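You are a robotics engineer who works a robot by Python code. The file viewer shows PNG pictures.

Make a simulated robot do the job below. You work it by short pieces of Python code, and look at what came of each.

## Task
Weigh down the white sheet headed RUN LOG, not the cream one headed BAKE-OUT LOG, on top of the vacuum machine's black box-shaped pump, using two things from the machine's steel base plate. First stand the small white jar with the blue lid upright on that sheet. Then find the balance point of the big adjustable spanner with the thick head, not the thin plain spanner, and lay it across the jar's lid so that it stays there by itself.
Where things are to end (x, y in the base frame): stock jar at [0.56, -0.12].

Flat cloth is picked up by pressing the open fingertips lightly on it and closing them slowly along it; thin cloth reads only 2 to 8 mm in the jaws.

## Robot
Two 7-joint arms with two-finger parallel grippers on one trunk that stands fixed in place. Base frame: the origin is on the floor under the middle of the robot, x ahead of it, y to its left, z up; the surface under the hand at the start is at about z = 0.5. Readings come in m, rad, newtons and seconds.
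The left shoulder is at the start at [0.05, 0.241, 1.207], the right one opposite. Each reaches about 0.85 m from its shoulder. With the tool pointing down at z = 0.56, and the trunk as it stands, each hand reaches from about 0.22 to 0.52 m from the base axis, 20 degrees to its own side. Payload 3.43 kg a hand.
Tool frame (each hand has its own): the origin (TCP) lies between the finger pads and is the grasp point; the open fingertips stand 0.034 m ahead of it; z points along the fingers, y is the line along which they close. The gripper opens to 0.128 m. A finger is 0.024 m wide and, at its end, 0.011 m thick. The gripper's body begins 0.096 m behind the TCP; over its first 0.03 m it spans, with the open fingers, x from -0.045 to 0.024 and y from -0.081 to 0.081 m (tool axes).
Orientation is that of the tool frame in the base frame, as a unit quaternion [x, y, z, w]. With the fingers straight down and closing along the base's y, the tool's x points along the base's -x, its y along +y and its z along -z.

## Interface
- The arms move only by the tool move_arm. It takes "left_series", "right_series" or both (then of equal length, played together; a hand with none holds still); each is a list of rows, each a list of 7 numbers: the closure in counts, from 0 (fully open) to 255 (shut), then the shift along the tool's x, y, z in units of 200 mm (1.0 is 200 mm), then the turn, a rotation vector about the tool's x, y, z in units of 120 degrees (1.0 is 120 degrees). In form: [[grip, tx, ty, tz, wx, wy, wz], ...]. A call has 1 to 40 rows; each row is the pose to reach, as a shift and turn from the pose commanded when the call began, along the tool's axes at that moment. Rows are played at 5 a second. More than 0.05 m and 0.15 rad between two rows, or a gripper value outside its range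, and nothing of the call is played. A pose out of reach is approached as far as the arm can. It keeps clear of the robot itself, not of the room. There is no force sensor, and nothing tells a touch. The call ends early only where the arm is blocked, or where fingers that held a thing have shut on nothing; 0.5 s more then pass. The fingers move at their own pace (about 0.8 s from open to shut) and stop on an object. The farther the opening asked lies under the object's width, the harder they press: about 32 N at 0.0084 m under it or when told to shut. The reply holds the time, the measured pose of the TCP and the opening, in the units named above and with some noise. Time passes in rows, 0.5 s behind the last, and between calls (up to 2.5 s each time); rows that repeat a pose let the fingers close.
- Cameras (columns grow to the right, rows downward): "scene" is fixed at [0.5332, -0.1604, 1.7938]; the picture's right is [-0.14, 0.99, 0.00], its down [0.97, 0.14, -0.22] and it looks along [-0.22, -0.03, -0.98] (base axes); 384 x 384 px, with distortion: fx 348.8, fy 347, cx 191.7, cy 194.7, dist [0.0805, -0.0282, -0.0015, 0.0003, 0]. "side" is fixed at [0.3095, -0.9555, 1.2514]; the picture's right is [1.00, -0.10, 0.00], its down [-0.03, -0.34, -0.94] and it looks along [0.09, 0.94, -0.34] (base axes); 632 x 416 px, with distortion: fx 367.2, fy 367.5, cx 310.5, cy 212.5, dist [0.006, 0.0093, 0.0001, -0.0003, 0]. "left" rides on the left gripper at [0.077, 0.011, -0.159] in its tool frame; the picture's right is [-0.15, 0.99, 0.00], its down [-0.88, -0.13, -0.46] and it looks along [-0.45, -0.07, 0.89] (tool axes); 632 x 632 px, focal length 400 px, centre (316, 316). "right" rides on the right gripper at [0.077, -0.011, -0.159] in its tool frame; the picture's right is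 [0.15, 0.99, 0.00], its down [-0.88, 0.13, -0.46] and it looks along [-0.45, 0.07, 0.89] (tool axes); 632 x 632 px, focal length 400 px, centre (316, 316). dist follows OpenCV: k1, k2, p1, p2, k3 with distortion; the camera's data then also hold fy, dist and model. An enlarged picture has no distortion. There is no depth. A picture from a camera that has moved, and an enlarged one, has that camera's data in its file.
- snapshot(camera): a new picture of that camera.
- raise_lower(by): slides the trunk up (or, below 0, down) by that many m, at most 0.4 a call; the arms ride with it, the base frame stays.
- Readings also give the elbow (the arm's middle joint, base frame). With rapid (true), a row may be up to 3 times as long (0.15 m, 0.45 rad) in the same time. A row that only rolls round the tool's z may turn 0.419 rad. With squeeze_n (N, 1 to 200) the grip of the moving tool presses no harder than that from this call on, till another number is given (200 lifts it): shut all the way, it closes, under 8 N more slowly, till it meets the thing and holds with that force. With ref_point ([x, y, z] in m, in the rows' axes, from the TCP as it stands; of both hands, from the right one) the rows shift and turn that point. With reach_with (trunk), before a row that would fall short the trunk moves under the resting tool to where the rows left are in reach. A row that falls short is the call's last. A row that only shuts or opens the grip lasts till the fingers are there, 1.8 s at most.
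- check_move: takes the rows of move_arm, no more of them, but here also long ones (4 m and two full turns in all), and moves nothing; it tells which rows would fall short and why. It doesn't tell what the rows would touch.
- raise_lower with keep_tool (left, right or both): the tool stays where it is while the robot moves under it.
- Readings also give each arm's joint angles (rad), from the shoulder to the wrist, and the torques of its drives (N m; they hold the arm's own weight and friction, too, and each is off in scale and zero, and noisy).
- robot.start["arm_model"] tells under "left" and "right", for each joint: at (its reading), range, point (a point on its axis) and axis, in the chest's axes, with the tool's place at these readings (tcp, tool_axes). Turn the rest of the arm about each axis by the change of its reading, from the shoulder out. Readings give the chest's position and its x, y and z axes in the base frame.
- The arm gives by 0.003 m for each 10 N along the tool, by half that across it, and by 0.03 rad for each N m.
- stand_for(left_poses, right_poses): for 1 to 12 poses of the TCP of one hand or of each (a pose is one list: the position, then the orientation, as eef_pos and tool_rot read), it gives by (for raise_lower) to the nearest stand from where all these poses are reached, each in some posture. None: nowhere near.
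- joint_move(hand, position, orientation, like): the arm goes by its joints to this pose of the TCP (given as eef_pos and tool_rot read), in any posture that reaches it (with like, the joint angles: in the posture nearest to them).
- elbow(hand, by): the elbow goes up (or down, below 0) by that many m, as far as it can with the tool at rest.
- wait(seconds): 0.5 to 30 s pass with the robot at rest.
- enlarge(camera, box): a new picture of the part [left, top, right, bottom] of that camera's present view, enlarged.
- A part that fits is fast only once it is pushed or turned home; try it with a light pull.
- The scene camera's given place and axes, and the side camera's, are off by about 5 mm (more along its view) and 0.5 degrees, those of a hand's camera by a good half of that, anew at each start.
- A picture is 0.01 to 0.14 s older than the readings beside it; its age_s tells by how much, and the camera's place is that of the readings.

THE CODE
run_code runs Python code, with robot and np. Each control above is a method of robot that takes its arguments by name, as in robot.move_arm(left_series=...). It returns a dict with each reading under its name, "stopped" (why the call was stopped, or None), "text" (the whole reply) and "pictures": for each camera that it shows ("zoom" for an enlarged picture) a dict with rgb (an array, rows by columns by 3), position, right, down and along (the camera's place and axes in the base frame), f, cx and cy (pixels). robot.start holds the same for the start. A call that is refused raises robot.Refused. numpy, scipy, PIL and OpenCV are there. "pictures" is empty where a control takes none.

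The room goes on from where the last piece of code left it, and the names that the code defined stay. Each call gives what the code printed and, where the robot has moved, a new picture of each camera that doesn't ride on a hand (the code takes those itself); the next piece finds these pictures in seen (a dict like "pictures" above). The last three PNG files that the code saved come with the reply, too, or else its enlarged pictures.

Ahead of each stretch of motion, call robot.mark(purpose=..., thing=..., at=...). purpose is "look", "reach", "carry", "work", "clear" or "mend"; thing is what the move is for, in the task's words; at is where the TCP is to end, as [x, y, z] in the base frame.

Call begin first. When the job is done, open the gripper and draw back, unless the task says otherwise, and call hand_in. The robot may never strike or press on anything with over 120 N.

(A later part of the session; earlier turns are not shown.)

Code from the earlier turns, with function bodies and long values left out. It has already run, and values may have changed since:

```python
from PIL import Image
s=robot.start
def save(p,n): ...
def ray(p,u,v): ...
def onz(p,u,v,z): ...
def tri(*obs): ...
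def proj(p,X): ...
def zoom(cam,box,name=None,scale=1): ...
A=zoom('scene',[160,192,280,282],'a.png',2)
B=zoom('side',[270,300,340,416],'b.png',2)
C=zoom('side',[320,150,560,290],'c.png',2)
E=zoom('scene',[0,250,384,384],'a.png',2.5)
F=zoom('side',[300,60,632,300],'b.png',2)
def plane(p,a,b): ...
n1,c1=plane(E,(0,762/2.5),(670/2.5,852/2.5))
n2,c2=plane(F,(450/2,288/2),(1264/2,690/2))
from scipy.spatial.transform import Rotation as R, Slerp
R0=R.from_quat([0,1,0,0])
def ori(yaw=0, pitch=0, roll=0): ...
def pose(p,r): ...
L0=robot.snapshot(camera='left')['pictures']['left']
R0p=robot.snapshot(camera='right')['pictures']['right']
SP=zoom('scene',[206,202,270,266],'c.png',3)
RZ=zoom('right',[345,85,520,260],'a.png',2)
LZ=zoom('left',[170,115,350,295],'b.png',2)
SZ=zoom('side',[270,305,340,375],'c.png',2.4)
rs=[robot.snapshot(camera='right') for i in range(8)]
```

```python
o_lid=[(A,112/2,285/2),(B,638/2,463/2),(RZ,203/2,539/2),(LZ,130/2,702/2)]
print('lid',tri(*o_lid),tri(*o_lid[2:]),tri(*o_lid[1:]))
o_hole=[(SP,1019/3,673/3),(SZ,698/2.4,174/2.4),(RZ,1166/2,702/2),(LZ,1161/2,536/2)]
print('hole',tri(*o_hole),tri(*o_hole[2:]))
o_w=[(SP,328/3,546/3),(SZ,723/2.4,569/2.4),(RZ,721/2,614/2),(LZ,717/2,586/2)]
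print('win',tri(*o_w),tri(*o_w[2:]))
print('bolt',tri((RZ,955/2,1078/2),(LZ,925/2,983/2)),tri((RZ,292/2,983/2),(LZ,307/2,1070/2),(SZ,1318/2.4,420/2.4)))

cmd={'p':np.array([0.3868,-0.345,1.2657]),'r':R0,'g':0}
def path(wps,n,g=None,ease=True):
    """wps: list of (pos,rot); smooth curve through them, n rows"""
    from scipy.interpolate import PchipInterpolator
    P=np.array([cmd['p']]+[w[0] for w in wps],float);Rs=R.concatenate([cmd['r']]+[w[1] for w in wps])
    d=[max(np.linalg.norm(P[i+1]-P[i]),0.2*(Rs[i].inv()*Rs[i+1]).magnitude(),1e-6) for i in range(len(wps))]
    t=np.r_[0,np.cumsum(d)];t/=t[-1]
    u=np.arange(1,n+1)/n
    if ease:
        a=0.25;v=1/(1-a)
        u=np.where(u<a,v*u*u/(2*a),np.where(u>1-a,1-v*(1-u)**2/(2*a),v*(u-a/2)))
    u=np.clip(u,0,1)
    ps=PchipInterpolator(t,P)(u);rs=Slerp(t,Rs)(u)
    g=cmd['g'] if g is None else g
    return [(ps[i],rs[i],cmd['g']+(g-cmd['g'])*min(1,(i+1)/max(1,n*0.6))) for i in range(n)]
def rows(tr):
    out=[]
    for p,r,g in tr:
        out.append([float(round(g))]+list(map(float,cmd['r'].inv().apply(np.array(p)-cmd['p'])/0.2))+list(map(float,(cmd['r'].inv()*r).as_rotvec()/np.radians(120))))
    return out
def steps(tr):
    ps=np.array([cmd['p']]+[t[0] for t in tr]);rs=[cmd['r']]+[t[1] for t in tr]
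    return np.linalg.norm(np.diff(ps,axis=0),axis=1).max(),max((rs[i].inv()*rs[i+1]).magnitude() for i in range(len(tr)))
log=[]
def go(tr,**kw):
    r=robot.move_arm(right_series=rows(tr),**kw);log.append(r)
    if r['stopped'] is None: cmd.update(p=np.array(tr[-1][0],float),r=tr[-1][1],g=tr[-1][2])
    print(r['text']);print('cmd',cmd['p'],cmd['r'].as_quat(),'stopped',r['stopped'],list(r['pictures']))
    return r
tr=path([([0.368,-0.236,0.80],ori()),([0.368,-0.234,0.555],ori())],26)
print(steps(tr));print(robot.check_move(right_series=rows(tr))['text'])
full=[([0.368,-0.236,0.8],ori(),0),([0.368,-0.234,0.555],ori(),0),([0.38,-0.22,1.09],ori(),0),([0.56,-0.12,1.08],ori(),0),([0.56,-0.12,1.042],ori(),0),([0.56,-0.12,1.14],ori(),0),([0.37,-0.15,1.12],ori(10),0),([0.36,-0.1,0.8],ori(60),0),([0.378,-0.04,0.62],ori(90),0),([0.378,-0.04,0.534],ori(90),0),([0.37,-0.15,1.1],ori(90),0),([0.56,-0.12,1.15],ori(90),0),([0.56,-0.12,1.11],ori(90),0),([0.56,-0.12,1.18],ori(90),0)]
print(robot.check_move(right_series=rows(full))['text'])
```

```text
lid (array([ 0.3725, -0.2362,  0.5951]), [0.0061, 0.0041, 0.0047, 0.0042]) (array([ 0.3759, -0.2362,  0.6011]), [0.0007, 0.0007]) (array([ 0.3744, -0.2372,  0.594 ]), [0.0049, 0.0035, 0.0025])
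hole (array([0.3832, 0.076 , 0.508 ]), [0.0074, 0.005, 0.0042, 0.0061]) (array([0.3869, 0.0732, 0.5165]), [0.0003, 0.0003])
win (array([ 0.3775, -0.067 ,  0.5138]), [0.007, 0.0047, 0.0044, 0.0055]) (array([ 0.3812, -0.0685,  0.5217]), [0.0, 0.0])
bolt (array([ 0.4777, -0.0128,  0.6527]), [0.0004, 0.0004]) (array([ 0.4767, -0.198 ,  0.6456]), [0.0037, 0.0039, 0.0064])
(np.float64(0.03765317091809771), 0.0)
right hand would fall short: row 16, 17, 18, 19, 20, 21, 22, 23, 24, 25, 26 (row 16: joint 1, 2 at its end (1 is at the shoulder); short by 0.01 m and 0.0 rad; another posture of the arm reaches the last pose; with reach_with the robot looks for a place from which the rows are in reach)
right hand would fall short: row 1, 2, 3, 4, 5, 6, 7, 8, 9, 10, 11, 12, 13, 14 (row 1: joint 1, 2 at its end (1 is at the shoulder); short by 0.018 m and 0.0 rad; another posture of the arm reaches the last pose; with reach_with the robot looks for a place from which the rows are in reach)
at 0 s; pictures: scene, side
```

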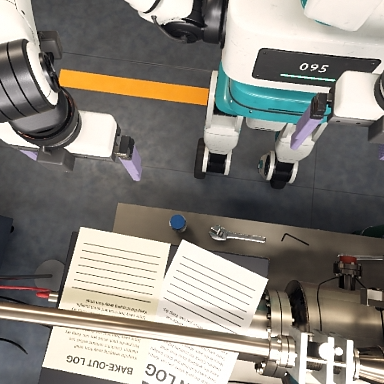

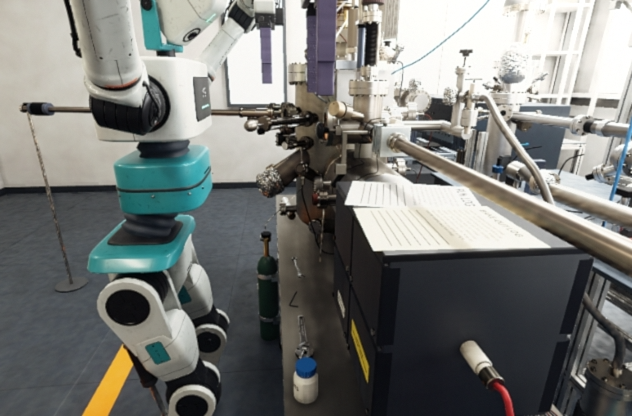

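```python
from scipy.optimize import least_squares
M=s['arm_model']['right'];lo,hi=np.array(M['range']).T
def fk(q,dz=0,M=M):
    Rm=np.eye(3);t=np.zeros(3);pts=[]
    for i in range(7):
        p=np.array(M['point'][i]);a=np.array(M['axis'][i]);a=a/np.linalg.norm(a)
        pts.append(Rm@p+t)
        Ri=R.from_rotvec(a*(q[i]-M['at'][i])).as_matrix()
        t=t+Rm@(p-Ri@p);Rm=Rm@Ri
    c=np.array([-0.0001,0.0005,1.2072+dz])
    return Rm@np.array(M['tcp'])+t+c,R.from_matrix(Rm@np.array(M['tool_axes']).T),np.array(pts)+c
def ik(p,r,q0,dz=0,w=0.003):
    def f(q):
        P,Rr,_=fk(q,dz);return np.r_[P-p,0.3*(Rr*r.inv()).as_rotvec(),w*(q-q0)]
    z=least_squares(f,np.clip(q0,lo+0.06,hi-0.06),bounds=(lo+0.05,hi-0.05));return z.x,np.linalg.norm(z.fun[:6])
q0=np.array(s['right_joint angles'])
rng=np.random.default_rng(0)
for tgt in ([0.36,-0.24,0.72],[0.33,-0.30,0.9]):
    print('target',tgt)
    for k in range(14):
        g=q0 if k==0 else rng.uniform(lo,hi)
        q,e=ik(np.array(tgt),ori(),g)
        if e<2e-3:
            T=[fk(q0+(q-q0)*u) for u in np.linspace(0,1,21)]
            P=np.array([t[0] for t in T])
            print(q.round(2),'elb',fk(q)[2][3].round(2),'dq',np.abs(q-q0).max().round(2),'x',P[:,0].min().round(2),P[:,0].max().round(2),'y',P[:,1].min().round(2),P[:,1].max().round(2),'tilt',round(max(np.degrees((t[1]*R0.inv()).magnitude()) for t in T)))
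```

```text
target [0.36, -0.24, 0.72]
[ 1.58  0.64 -2.52  1.85  1.22 -0.68  1.37] elb [ 0.31 -0.42  1.19] dq 3.14 x 0.36 0.39 y -0.52 -0.22 tilt 49
[ 0.73  0.89 -1.36  1.85 -2.21  1.28 -2.14] elb [ 0.19 -0.47  1.05] dq 4.55 x 0.36 0.6 y -0.66 -0.21 tilt 177
[ 1.39  0.79 -2.23  1.85 -1.99  0.88 -1.88] elb [ 0.27 -0.45  1.15] dq 4.33 x 0.36 0.6 y -0.7 -0.15 tilt 174
[-0.01 -0.05  0.04  1.85 -0.05 -1.83 -0.05] elb [ 0.07 -0.23  0.9 ] dq 2.4 x 0.34 0.39 y -0.56 -0.24 tilt 12
[ 0.64  0.88 -1.25  1.85  0.9  -1.33  0.96] elb [ 0.18 -0.47  1.04] dq 1.87 x 0.34 0.39 y -0.54 -0.24 tilt 33
target [0.33, -0.3, 0.9]
[-0.85  2.1   0.44  2.27  1.54 -0.99  1.03] elb [ 0.18 -0.5   1.3 ] dq 0.8 x 0.33 0.42 y -0.36 -0.3 tilt 10
[ 0.36  1.06 -0.45  2.27  1.17 -1.84  0.85] elb [ 0.12 -0.51  1.06] dq 1.29 x 0.31 0.39 y -0.47 -0.3 tilt 18
[ 0.28  0.94 -0.32  2.27  1.09 -1.96  0.79] elb [ 0.12 -0.49  1.03] dq 1.41 x 0.31 0.39 y -0.48 -0.3 tilt 17
[ 0.27  0.94 -0.31  2.27  1.09 -1.96  0.79] elb [ 0.12 -0.49  1.03] dq 1.41 x 0.31 0.39 y -0.48 -0.3 tilt 17
[ 0.27  0.94 -0.31  2.27  1.09 -1.96  0.79] elb [ 0.12 -0.49  1.03] dq 1.41 x 0.31 0.39 y -0.48 -0.3 tilt 17
at 0 s; pictures: none, as the robot has not moved
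```

```python
for via in ([0.33,-0.45,0.97],[0.30,-0.42,0.97],[0.30,-0.48,0.97],[0.33,-0.50,0.95],[0.27,-0.38,0.97],[0.33,-0.5,1.05],[0.3,-0.45,0.88]):
    tr=path([(via,ori()),([0.365,-0.245,0.72],ori()),([0.372,-0.236,0.555],ori())],28)
    print(via,np.round(steps(tr),3),robot.check_move(right_series=rows(tr))['text'])
print(robot.check_move(right_series=rows(tr)).keys())
```

```text
[0.33, -0.45, 0.97] [0.045 0.   ] every row is in reach
[0.3, -0.42, 0.97] [0.044 0.   ] every row is in reach
[0.3, -0.48, 0.97] [0.049 0.   ] every row is in reach
[0.33, -0.5, 0.95] [0.051 0.   ] every row is in reach
[0.27, -0.38, 0.97] [0.042 0.   ] every row is in reach
[0.33, -0.5, 1.05] [0.048 0.   ] every row is in reach
[0.3, -0.45, 0.88] [0.051 0.   ] every row is in reach
dict_keys(['stopped', 'text', 'every row is in reach', 'pictures'])
at 0 s; pictures: scene, side
```

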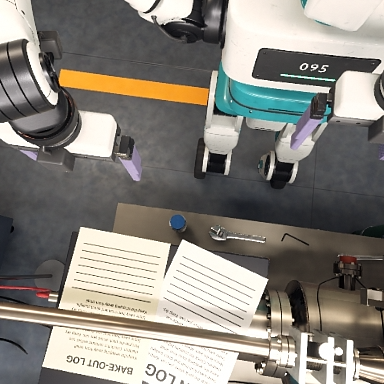

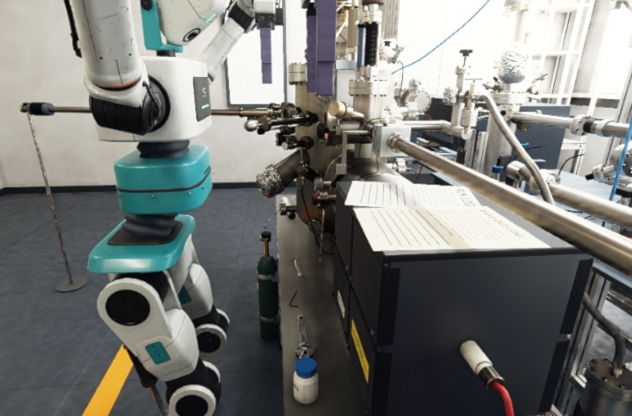

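```python
for via in ([0.33,-0.42,0.97],[0.32,-0.39,0.97],[0.34,-0.36,0.95],[0.3,-0.42,0.97]):
    tr=path([(via,ori()),([0.365,-0.24,0.70],ori())],20)
    a=[([0.372,-0.236,0.555],ori(),0),([0.37,-0.24,0.8],ori(),0),([0.385,-0.23,1.06],ori(),0),([0.45,-0.19,1.10],ori(),0),([0.56,-0.12,1.08],ori(),0),([0.56,-0.12,1.042],ori(),0),([0.56,-0.12,1.14],ori(),0)]
    print(via,robot.check_move(right_series=rows(tr+a))['text'])
    for yw in (90,-90):
        b=[([0.38,-0.2,1.12],ori(yw*0.1),0),([0.36,-0.16,0.8],ori(yw*0.6),0),([0.38,-0.04,0.62],ori(yw),0),([0.38,-0.04,0.534],ori(yw),0),([0.375,-0.06,0.65],ori(yw),0),([0.375,-0.18,1.05],ori(yw),0),([0.45,-0.17,1.15],ori(yw),0),([0.56,-0.12,1.15],ori(yw),0),([0.56,-0.12,1.11],ori(yw),0),([0.56,-0.12,1.18],ori(yw),0)]
        try: print('   ',yw,robot.check_move(right_series=rows(tr+a+b))['text'])
        except robot.Refused as e: print(e)
```

```text
[0.33, -0.42, 0.97] every row is in reach
    90 every row is in reach
    -90 every row is in reach
[0.32, -0.39, 0.97] every row is in reach
    90 every row is in reach
    -90 every row is in reach
[0.34, -0.36, 0.95] right hand would fall short: row 16, 17, 18, 19, 20, 21, 22, 25, 26, 27 (row 16: joint 1, 2 at its end (1 is at the shoulder); short by 0.029 m and 0.0 rad; another posture of the arm reaches the last pose; with reach_with the robot looks for a place from which the rows are in reach)
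    90 right hand would fall short: row 16, 17, 18, 19, 20, 21, 22, 25, 26, 27, 28, 29, 30, 31, 32, 33, 35, 36, 37 (row 16: joint 1, 2 at its end (1 is at the shoulder); short by 0.029 m and 0.0 rad; another posture of the arm reaches the last pose; with reach_with the robot looks for a place from which the rows are in reach)
    -90 right hand would fall short: row 16, 17, 18, 19, 20, 21, 22, 25, 26, 27, 28, 29, 30, 31, 32, 33, 35, 36, 37 (row 16: joint 1, 2 at its end (1 is at the shoulder); short by 0.029 m and 0.0 rad; another posture of the arm reaches the last pose; with reach_with the robot looks for a place from which the rows are in reach)
[0.3, -0.42, 0.97] every row is in reach
    90 every row is in reach
    -90 every row is in reach
at 0 s; pictures: scene, side
```

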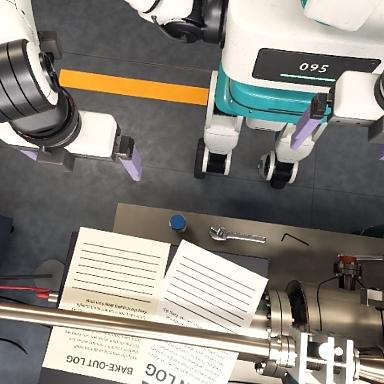

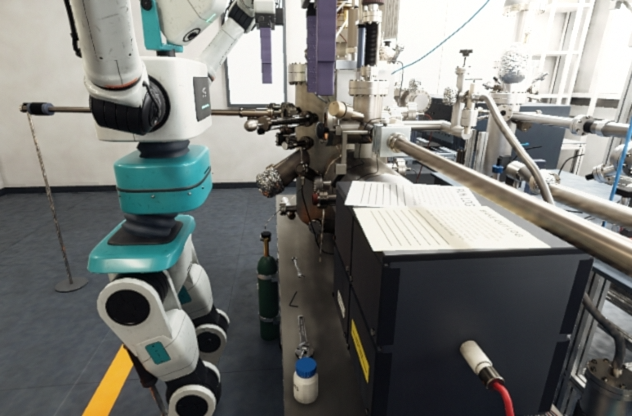

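```python
tr=path([([0.32,-0.41,0.97],ori()),([0.368,-0.243,0.73],ori()),([0.372,-0.236,0.66],ori())],22)
print(steps(tr));c=robot.check_move(right_series=rows(tr))['text'];print(c)
assert c.startswith('every')
robot.mark(purpose='reach',thing='small white jar with the blue lid',at=[0.372,-0.236,0.555])
r=go(tr)
H1=robot.snapshot(camera='right')['pictures']['right'];save(H1,'a.png')
```

```text
(np.float64(0.04651375275608731), 0.0)
every row is in reach
t: 4.9
left_eef_pos: [0.302, 0.0427, 1.2777]
left_tool_rot: [0.0, 1.0, -0.001, 0.0]
left_finger_gap: 0.1283
left_joint angles: [2.468, 0.347, -1.59, 1.653, -0.696, 1.763, -1.752]
left_joint torques: [9.37, 2.07, 4.48, -4.23, -0.06, -0.06, 0.19]
left_elbow: [0.2354, 0.3278, 1.4426]
right_eef_pos: [0.3704, -0.2372, 0.6609]
right_tool_rot: [0.0, 1.0, 0.0, 0.0]
right_finger_gap: 0.1283
right_joint angles: [0.257, 0.607, -0.764, 1.632, 0.621, -1.421, 0.654]
right_joint torques: [7.32, 3.84, 4.6, 4.31, -0.08, -0.05, 0.06]
right_elbow: [0.1305, -0.4066, 0.9595]
right joints allow a turn about the tool's z of: [2.967, -4.014]
trunk travel left (down, up): [-0.379, 0.022]
chest position: [0.0003, 0.001, 1.2083]
chest axes: [[1.0, 0.0, 0.0], [0.0, 1.0, 0.0], [0.0, 0.0, 1.0]]
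cmd [ 0.372 -0.236  0.66 ] [0. 1. 0. 0.] stopped None []
at 5 s; pictures: scene, side, a.png
```

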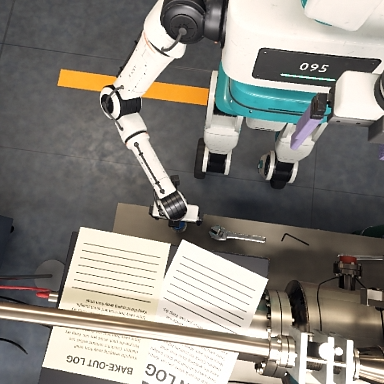

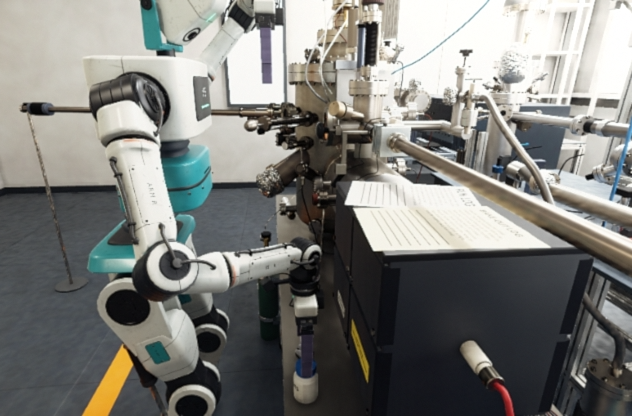

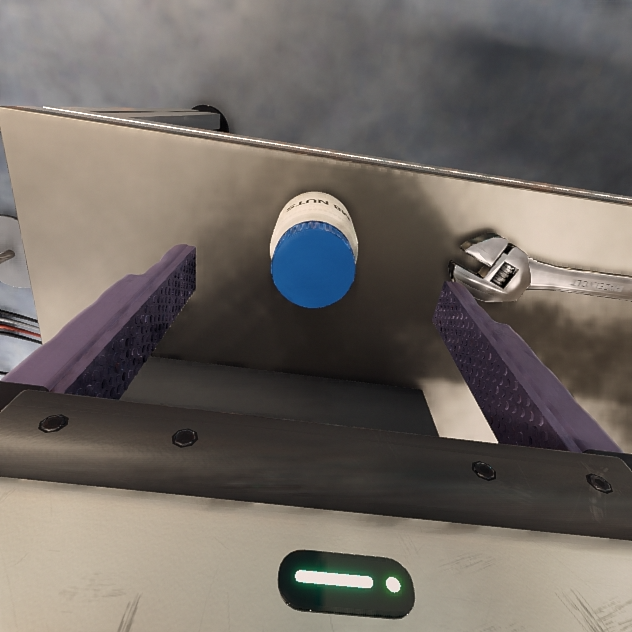

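```python
H1a=zoom('right',[160,150,480,470],'a.png',2)
H1b=zoom('right',[440,180,632,372],'b.png',2)
D1=zoom('side',[265,325,345,410],'c.png',2)
P1=np.array(r['right_eef_pos']);Q1=R.from_quat(r['right_tool_rot'])
for sx in(1,-1):
  for sy in(-1,1):
    X=P1+Q1.apply([0.012*sx,0.064*sy,0.034]);print(sx,sy,proj(H1a,X)*2,proj(D1,X)*2,proj(D1,P1+Q1.apply([0.012*sx,0.075*sy,0.034]))*2)
print(tri((H1,313.5,269),(B,638/2,463/2)),tri((H1,313.5,269),(RZ,203/2,539/2)),tri((H1,313.5,269),(LZ,130/2,702/2)))
```

```text
1 -1 [122.6388 346.604 ] [614.5608 471.9222] [618.4752 508.1404]
1 1 [1116.3922  488.5191] [575.2463 108.1551] [572.3251  81.1266]
-1 -1 [121.4662 523.4319] [718.1905 464.1626] [723.391  500.1851]
-1 1 [1065.5605  651.2212] [665.9384 102.227 ] [662.0546  75.3247]
(array([ 0.3732, -0.2387,  0.5954]), [0.0039, 0.0039]) (array([ 0.3764, -0.2368,  0.599 ]), [0.0011, 0.0011]) (array([ 0.3762, -0.2377,  0.5976]), [0.0003, 0.0003])
at 5 s; pictures: a.png, b.png, c.png
```

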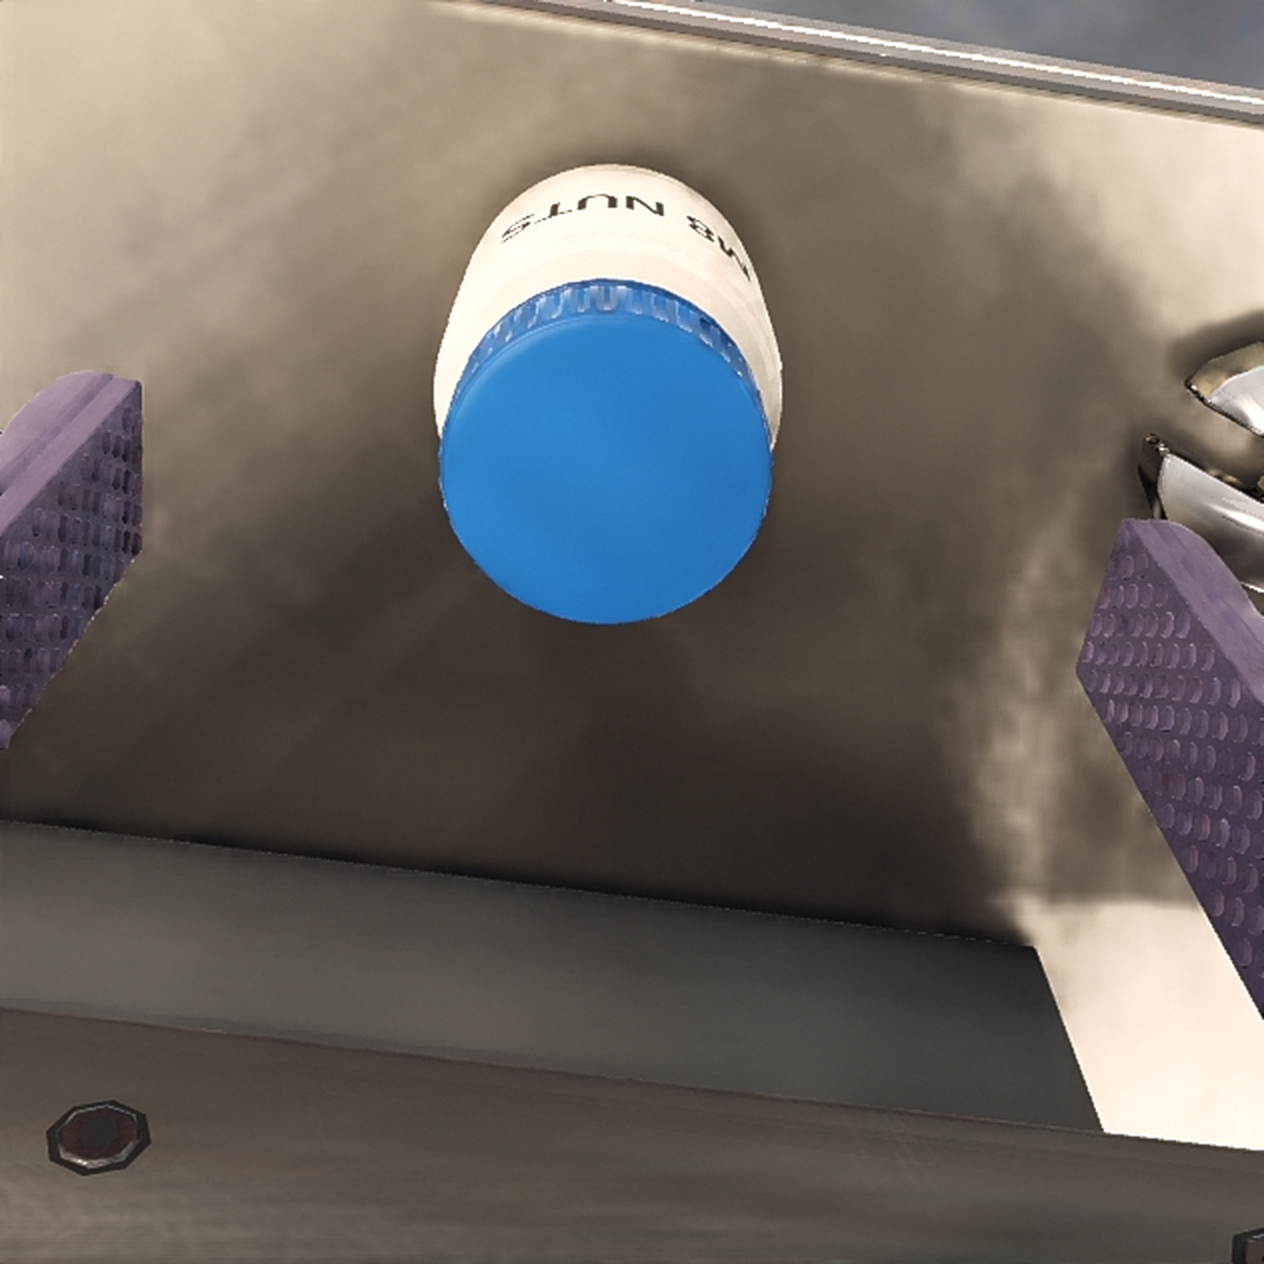

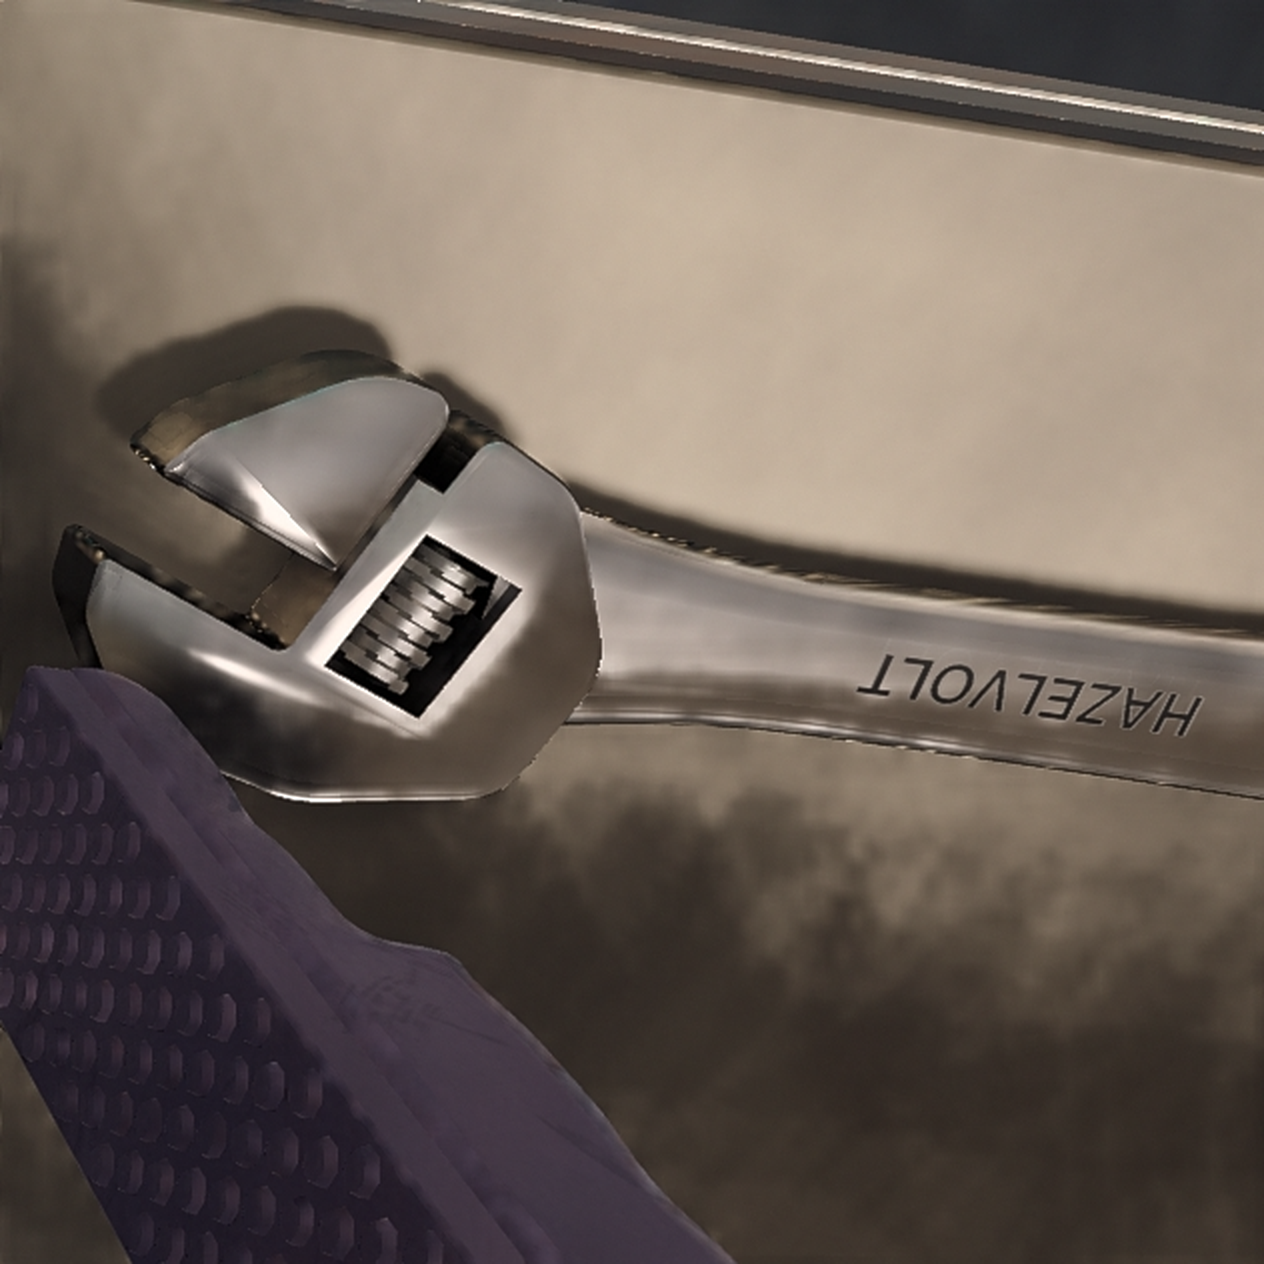

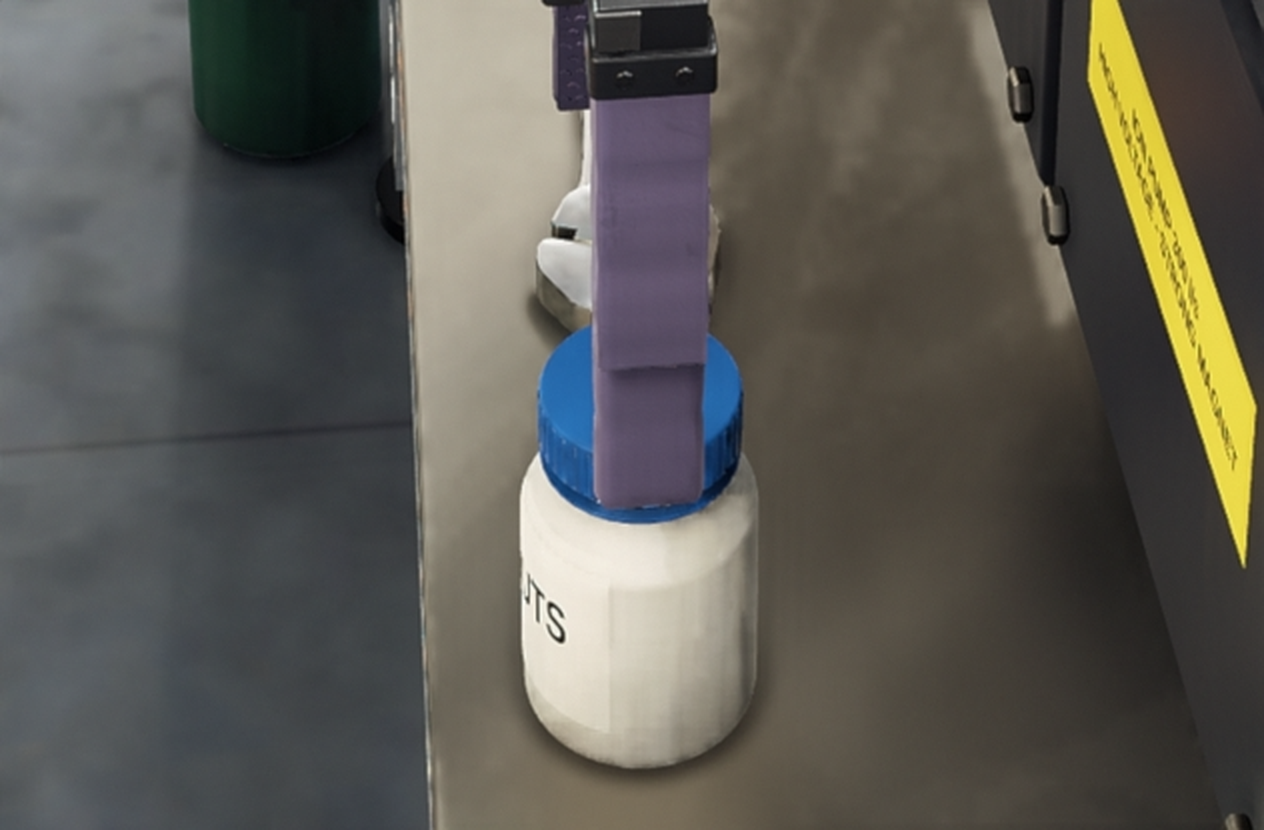

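```python
obs=[] # (name, cam, pic, u, v)
known={}
def add(n,cam,p,u,v,sc=2): obs.append((n,cam,p,(u+0.5)/sc-0.5,(v+0.5)/sc-0.5))
add('lid','scene',A,112,285);add('lid','side',SZ,770,848,2.4);add('lid','right',RZ,203,539);add('lid','left',LZ,130,702);add('lid','right',H1a,607,463)
add('hole','scene',SP,1019,673,3);add('hole','side',SZ,698,174,2.4);add('hole','right',RZ,1166,702);add('hole','left',LZ,1161,536)
# window corners of the spanner head
for n,a,b,c_,d,e in [('w1',(260,513),(709,617),(681,591),(672,580),(427,535)),('w2',(328,546),(723,569),(721,614),(717,586),(522,588)),('w3',(286,633),(812,583),(683,674),(710,647),(418,718)),('w4',(219,597),(799,630),(644,650),(666,640),(325,664))]:
    add(n,'scene',SP,*a,3);add(n,'side',SZ,*b,2.4);add(n,'right',RZ,*c_);add(n,'left',LZ,*d);add(n,'right',H1b,*e)
add('wc1','scene',A,144,400);add('wc1','side',C,130,333)
add('wc2','scene',A,691,656);add('wc2','side',C,173,208);add('wc2','right',R0p,575,346,1)
add('cc1','scene',A,67,428);add('cc1','side',C,175,353);add('cc1','right',R0p,409.5,290,1)
add('cc2','scene',E,198,550,2.5);add('cc2','side',C,281,576);add('cc2','right',R0p,233,258,1)
add('b1','right',RZ,955,1078);add('b1','left',LZ,925,983)
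add('b2','right',RZ,292,983);add('b2','left',LZ,307,1070);add('b2','side',SZ,1318,420,2.4)
for n,t,h,dd in [('f1',(0.012,-0.064),(141,381),None),('f2',(0.012,0.064),(1126,519),(556,110)),('f3',(-0.012,-0.064),(142,552),None),('f4',(-0.012,0.064),(1076,667),None),('f5',(0.012,-0.075),None,(598,507)),('f6',(-0.012,-0.075),None,(702,501))]:
    known[n]=P1+Q1.apply([t[0],t[1],0.034])
    if h: add(n,'right',H1a,*h)
    if dd: add(n,'side',D1,*dd)
cams=['scene','side','right','left'];cal={c:np.zeros(6) for c in cams}
def corr(p,cam,e=None):
    e=cal[cam] if e is None else e
    Rm=np.array([p['right'],p['down'],p['along']]).T
    R2=Rm@R.from_rotvec(e[3:]).as_matrix()
    q={k:v for k,v in p.items()};q.update(position=np.array(p['position'])+Rm@e[:3],right=R2[:,0],down=R2[:,1],along=R2[:,2]);return q
def BA(show=True):
    names=sorted({o[0] for o in obs}-set(known))
    X0=[tri(*[(o[2],o[3],o[4]) for o in obs if o[0]==n])[0] for n in names]
    sig=np.r_[[.004,.004,.008,.006,.006,.006]*2,[.0025,.0025,.004,.004,.004,.004]*2]
    def f(x):
        pts=dict(zip(names,x[24:].reshape(-1,3)));pts.update(known);out=[]
        for n,cam,p,u,v in obs:
            i=cams.index(cam);q=corr(p,cam,x[6*i:6*i+6]);dist=np.linalg.norm(pts[n]-q['position'])
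            sg=np.hypot(0.8,(0.0006 if cam in('right','left') or n in known else 0.0002)*p['f']/dist)
            out+=list((proj(q,pts[n])-[u,v])/sg)
        return np.r_[out,x[:24]/sig]
    z=least_squares(f,np.r_[np.zeros(24),np.ravel(X0)],x_scale=0.001)
    cov=np.linalg.inv(z.jac.T@z.jac);sd=np.sqrt(np.diag(cov))[24:].reshape(-1,3)
    for i,c in enumerate(cams): cal[c]=z.x[6*i:6*i+6]
    pts=dict(zip(names,z.x[24:].reshape(-1,3)))
    if show:
        print(cal)
        for n,d in zip(names,sd): print(n,pts[n],d)
        print('big res',[(o[0],o[1],z.fun[2*i:2*i+2].round(1)) for i,o in enumerate(obs) if np.abs(z.fun[2*i:2*i+2]).max()>2])
    return pts
pts=BA()
```

```text
{'scene': array([-0.0027, -0.0034,  0.0067, -0.0089, -0.0039,  0.0021]), 'side': array([ 0.001 ,  0.0014, -0.0019,  0.0022,  0.0032, -0.0031]), 'right': array([-0.0005, -0.0032, -0.0025, -0.0001, -0.006 ,  0.002 ]), 'left': array([-0.001 , -0.0017,  0.0027,  0.002 , -0.0016, -0.0004])}
b1 [ 0.4769 -0.0153  0.6454] [0.001  0.0012 0.0024]
b2 [ 0.4761 -0.201   0.6451] [0.0006 0.0009 0.001 ]
cc1 [ 0.4781 -0.2234  0.9903] [0.0009 0.001  0.0016]
cc2 [ 0.4669 -0.4321  0.9909] [0.0008 0.001  0.0015]
hole [0.3856 0.0712 0.5077] [0.0008 0.0013 0.0018]
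lid [ 0.3741 -0.24    0.5942] [0.0004 0.0006 0.0009]
w1 [ 0.3755 -0.0854  0.5134] [0.0006 0.001  0.0013]
w2 [ 0.3799 -0.0713  0.5133] [0.0006 0.001  0.0014]
w3 [ 0.3982 -0.0776  0.5134] [0.0006 0.001  0.0013]
w4 [ 0.3935 -0.0916  0.5136] [0.0006 0.0009 0.0013]
wc1 [ 0.4647 -0.1976  0.9909] [0.0009 0.0012 0.0016]
wc2 [0.5252 0.0025 0.9898] [0.0012 0.0017 0.0019]
big res []
at 5 s; pictures: none, as the robot has not moved
```

```python
tr=path([([0.375,-0.2395,0.556],ori())],6,g=40)
tr+=[(tr[-1][0],tr[-1][1],255)]
r=go(tr)
P2=np.array(r['right_eef_pos']);Q2=R.from_quat(r['right_tool_rot'])
H2=robot.snapshot(camera='right')['pictures']['right'];save(H2,'a.png')
D2=zoom('side',[265,325,345,410],'c.png',2)
```

```text
t: 8.0
left_eef_pos: [0.302, 0.0427, 1.2777]
left_tool_rot: [0.0, 1.0, -0.001, 0.0]
left_finger_gap: 0.1283
left_joint angles: [2.468, 0.347, -1.59, 1.653, -0.696, 1.763, -1.752]
left_joint torques: [9.53, 2.01, 4.48, -4.18, -0.08, -0.06, 0.16]
left_elbow: [0.2354, 0.3278, 1.4426]
right_eef_pos: [0.3731, -0.241, 0.5542]
right_tool_rot: [-0.001, 1.0, 0.0, 0.0]
right_finger_gap: 0.0592
right_joint angles: [0.272, 0.447, -0.81, 1.187, 0.565, -1.122, 0.513]
right_joint torques: [8.08, 2.4, 3.51, 3.67, -0.06, -0.12, 0.02]
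right_elbow: [0.1379, -0.3618, 0.9361]
right joints allow a turn about the tool's z of: [2.967, -4.014]
trunk travel left (down, up): [-0.379, 0.022]
chest position: [0.0003, 0.001, 1.2083]
chest axes: [[1.0, 0.0, 0.0], [0.0, 1.0, 0.0], [0.0, 0.0, 1.0]]
cmd [ 0.375  -0.2395  0.556 ] [0. 1. 0. 0.] stopped None []
at 8 s; pictures: scene, side, a.png, c.png
```

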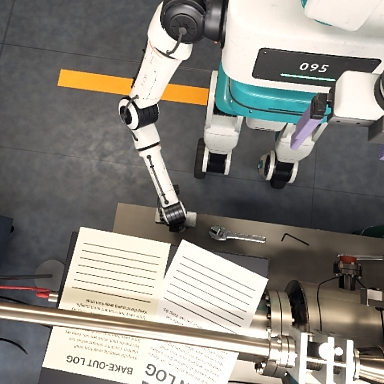

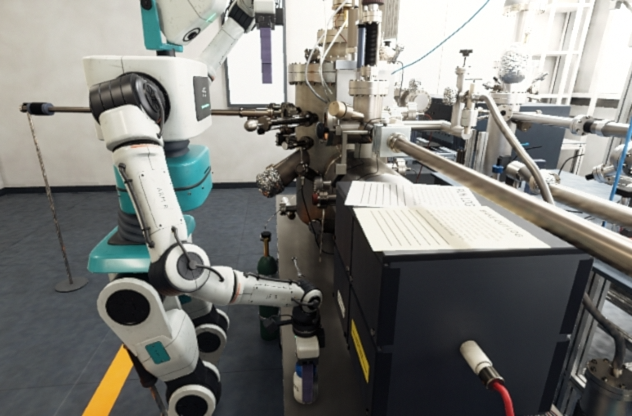

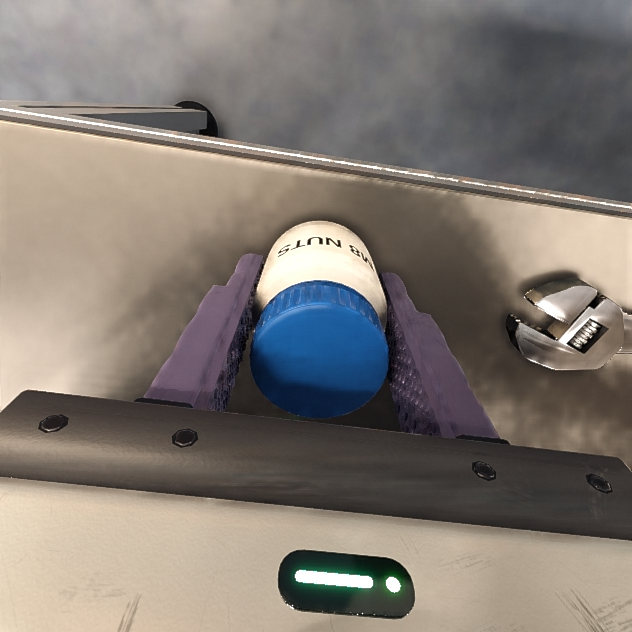

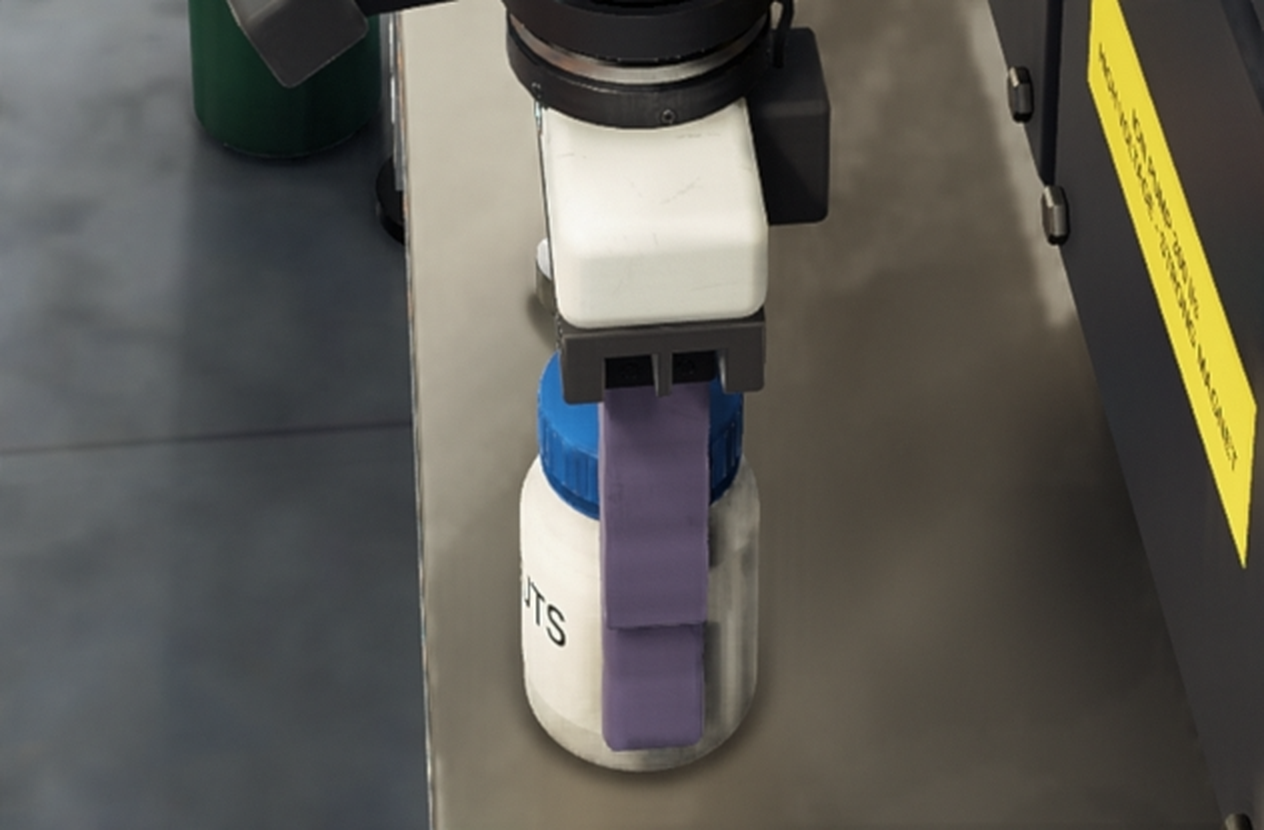

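```python
H2b=zoom('right',[492,250,632,390],'b.png',2)
H2a=zoom('right',[210,205,430,425])
tr=path([([0.375,-0.24,0.8],ori()),([0.385,-0.232,1.04],ori()),([0.45,-0.19,1.10],ori()),([0.545,-0.129,1.088],ori()),([0.561,-0.119,1.062],ori())],27)
print(steps(tr));c=robot.check_move(right_series=rows(tr))['text'];print(c)
assert c.startswith('every')
robot.mark(purpose='carry',thing='small white jar with the blue lid',at=[0.56,-0.12,1.046])
r=go(tr)
P3=np.array(r['right_eef_pos']);Q3=R.from_quat(r['right_tool_rot'])
H3=robot.snapshot(camera='right')['pictures']['right'];Image.fromarray(H3['rgb'].astype(np.uint8)).resize((1264,1264),Image.LANCZOS).save('a.png')
D3=zoom('side',[335,135,455,215],'c.png',2)
```

```text
(np.float64(0.04173979290620429), 0.0)
every row is in reach
t: 10.2
left_eef_pos: [0.3021, 0.0427, 1.2777]
left_tool_rot: [0.0, 1.0, -0.001, 0.0]
left_finger_gap: 0.1283
left_joint angles: [2.468, 0.346, -1.59, 1.651, -0.696, 1.763, -1.752]
left_joint torques: [9.69, 1.82, 4.46, -4.11, -0.09, -0.07, 0.17]
left_elbow: [0.2354, 0.3278, 1.4426]
right_eef_pos: [0.3764, -0.2399, 0.6997]
right_tool_rot: [0.0, 1.0, -0.001, -0.002]
right_finger_gap: 0.0081
right_joint angles: [0.286, 0.644, -0.733, 1.733, 0.667, -1.525, 0.675]
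right_joint torques: [8.12, 3.09, 4.8, 3.73, 0.05, -0.16, -0.03]
right_elbow: [0.137, -0.4171, 0.9649]
right joints allow a turn about the tool's z of: [2.967, -4.014]
trunk travel left (down, up): [-0.379, 0.022]
chest position: [0.0003, 0.001, 1.2081]
chest axes: [[1.0, 0.0, 0.0], [0.0, 1.0, -0.0001], [0.0, 0.0001, 1.0]]
stopped in row 8 (right hand): the held thing left the tool; the commanded pose is now the measured one
cmd [ 0.375  -0.2395  0.556 ] [0. 1. 0. 0.] stopped stopped in row 8 (right hand): the held thing left the tool; the commanded pose is now the measured one []
at 10 s; pictures: scene, side, b.png, a.png, c.png
```

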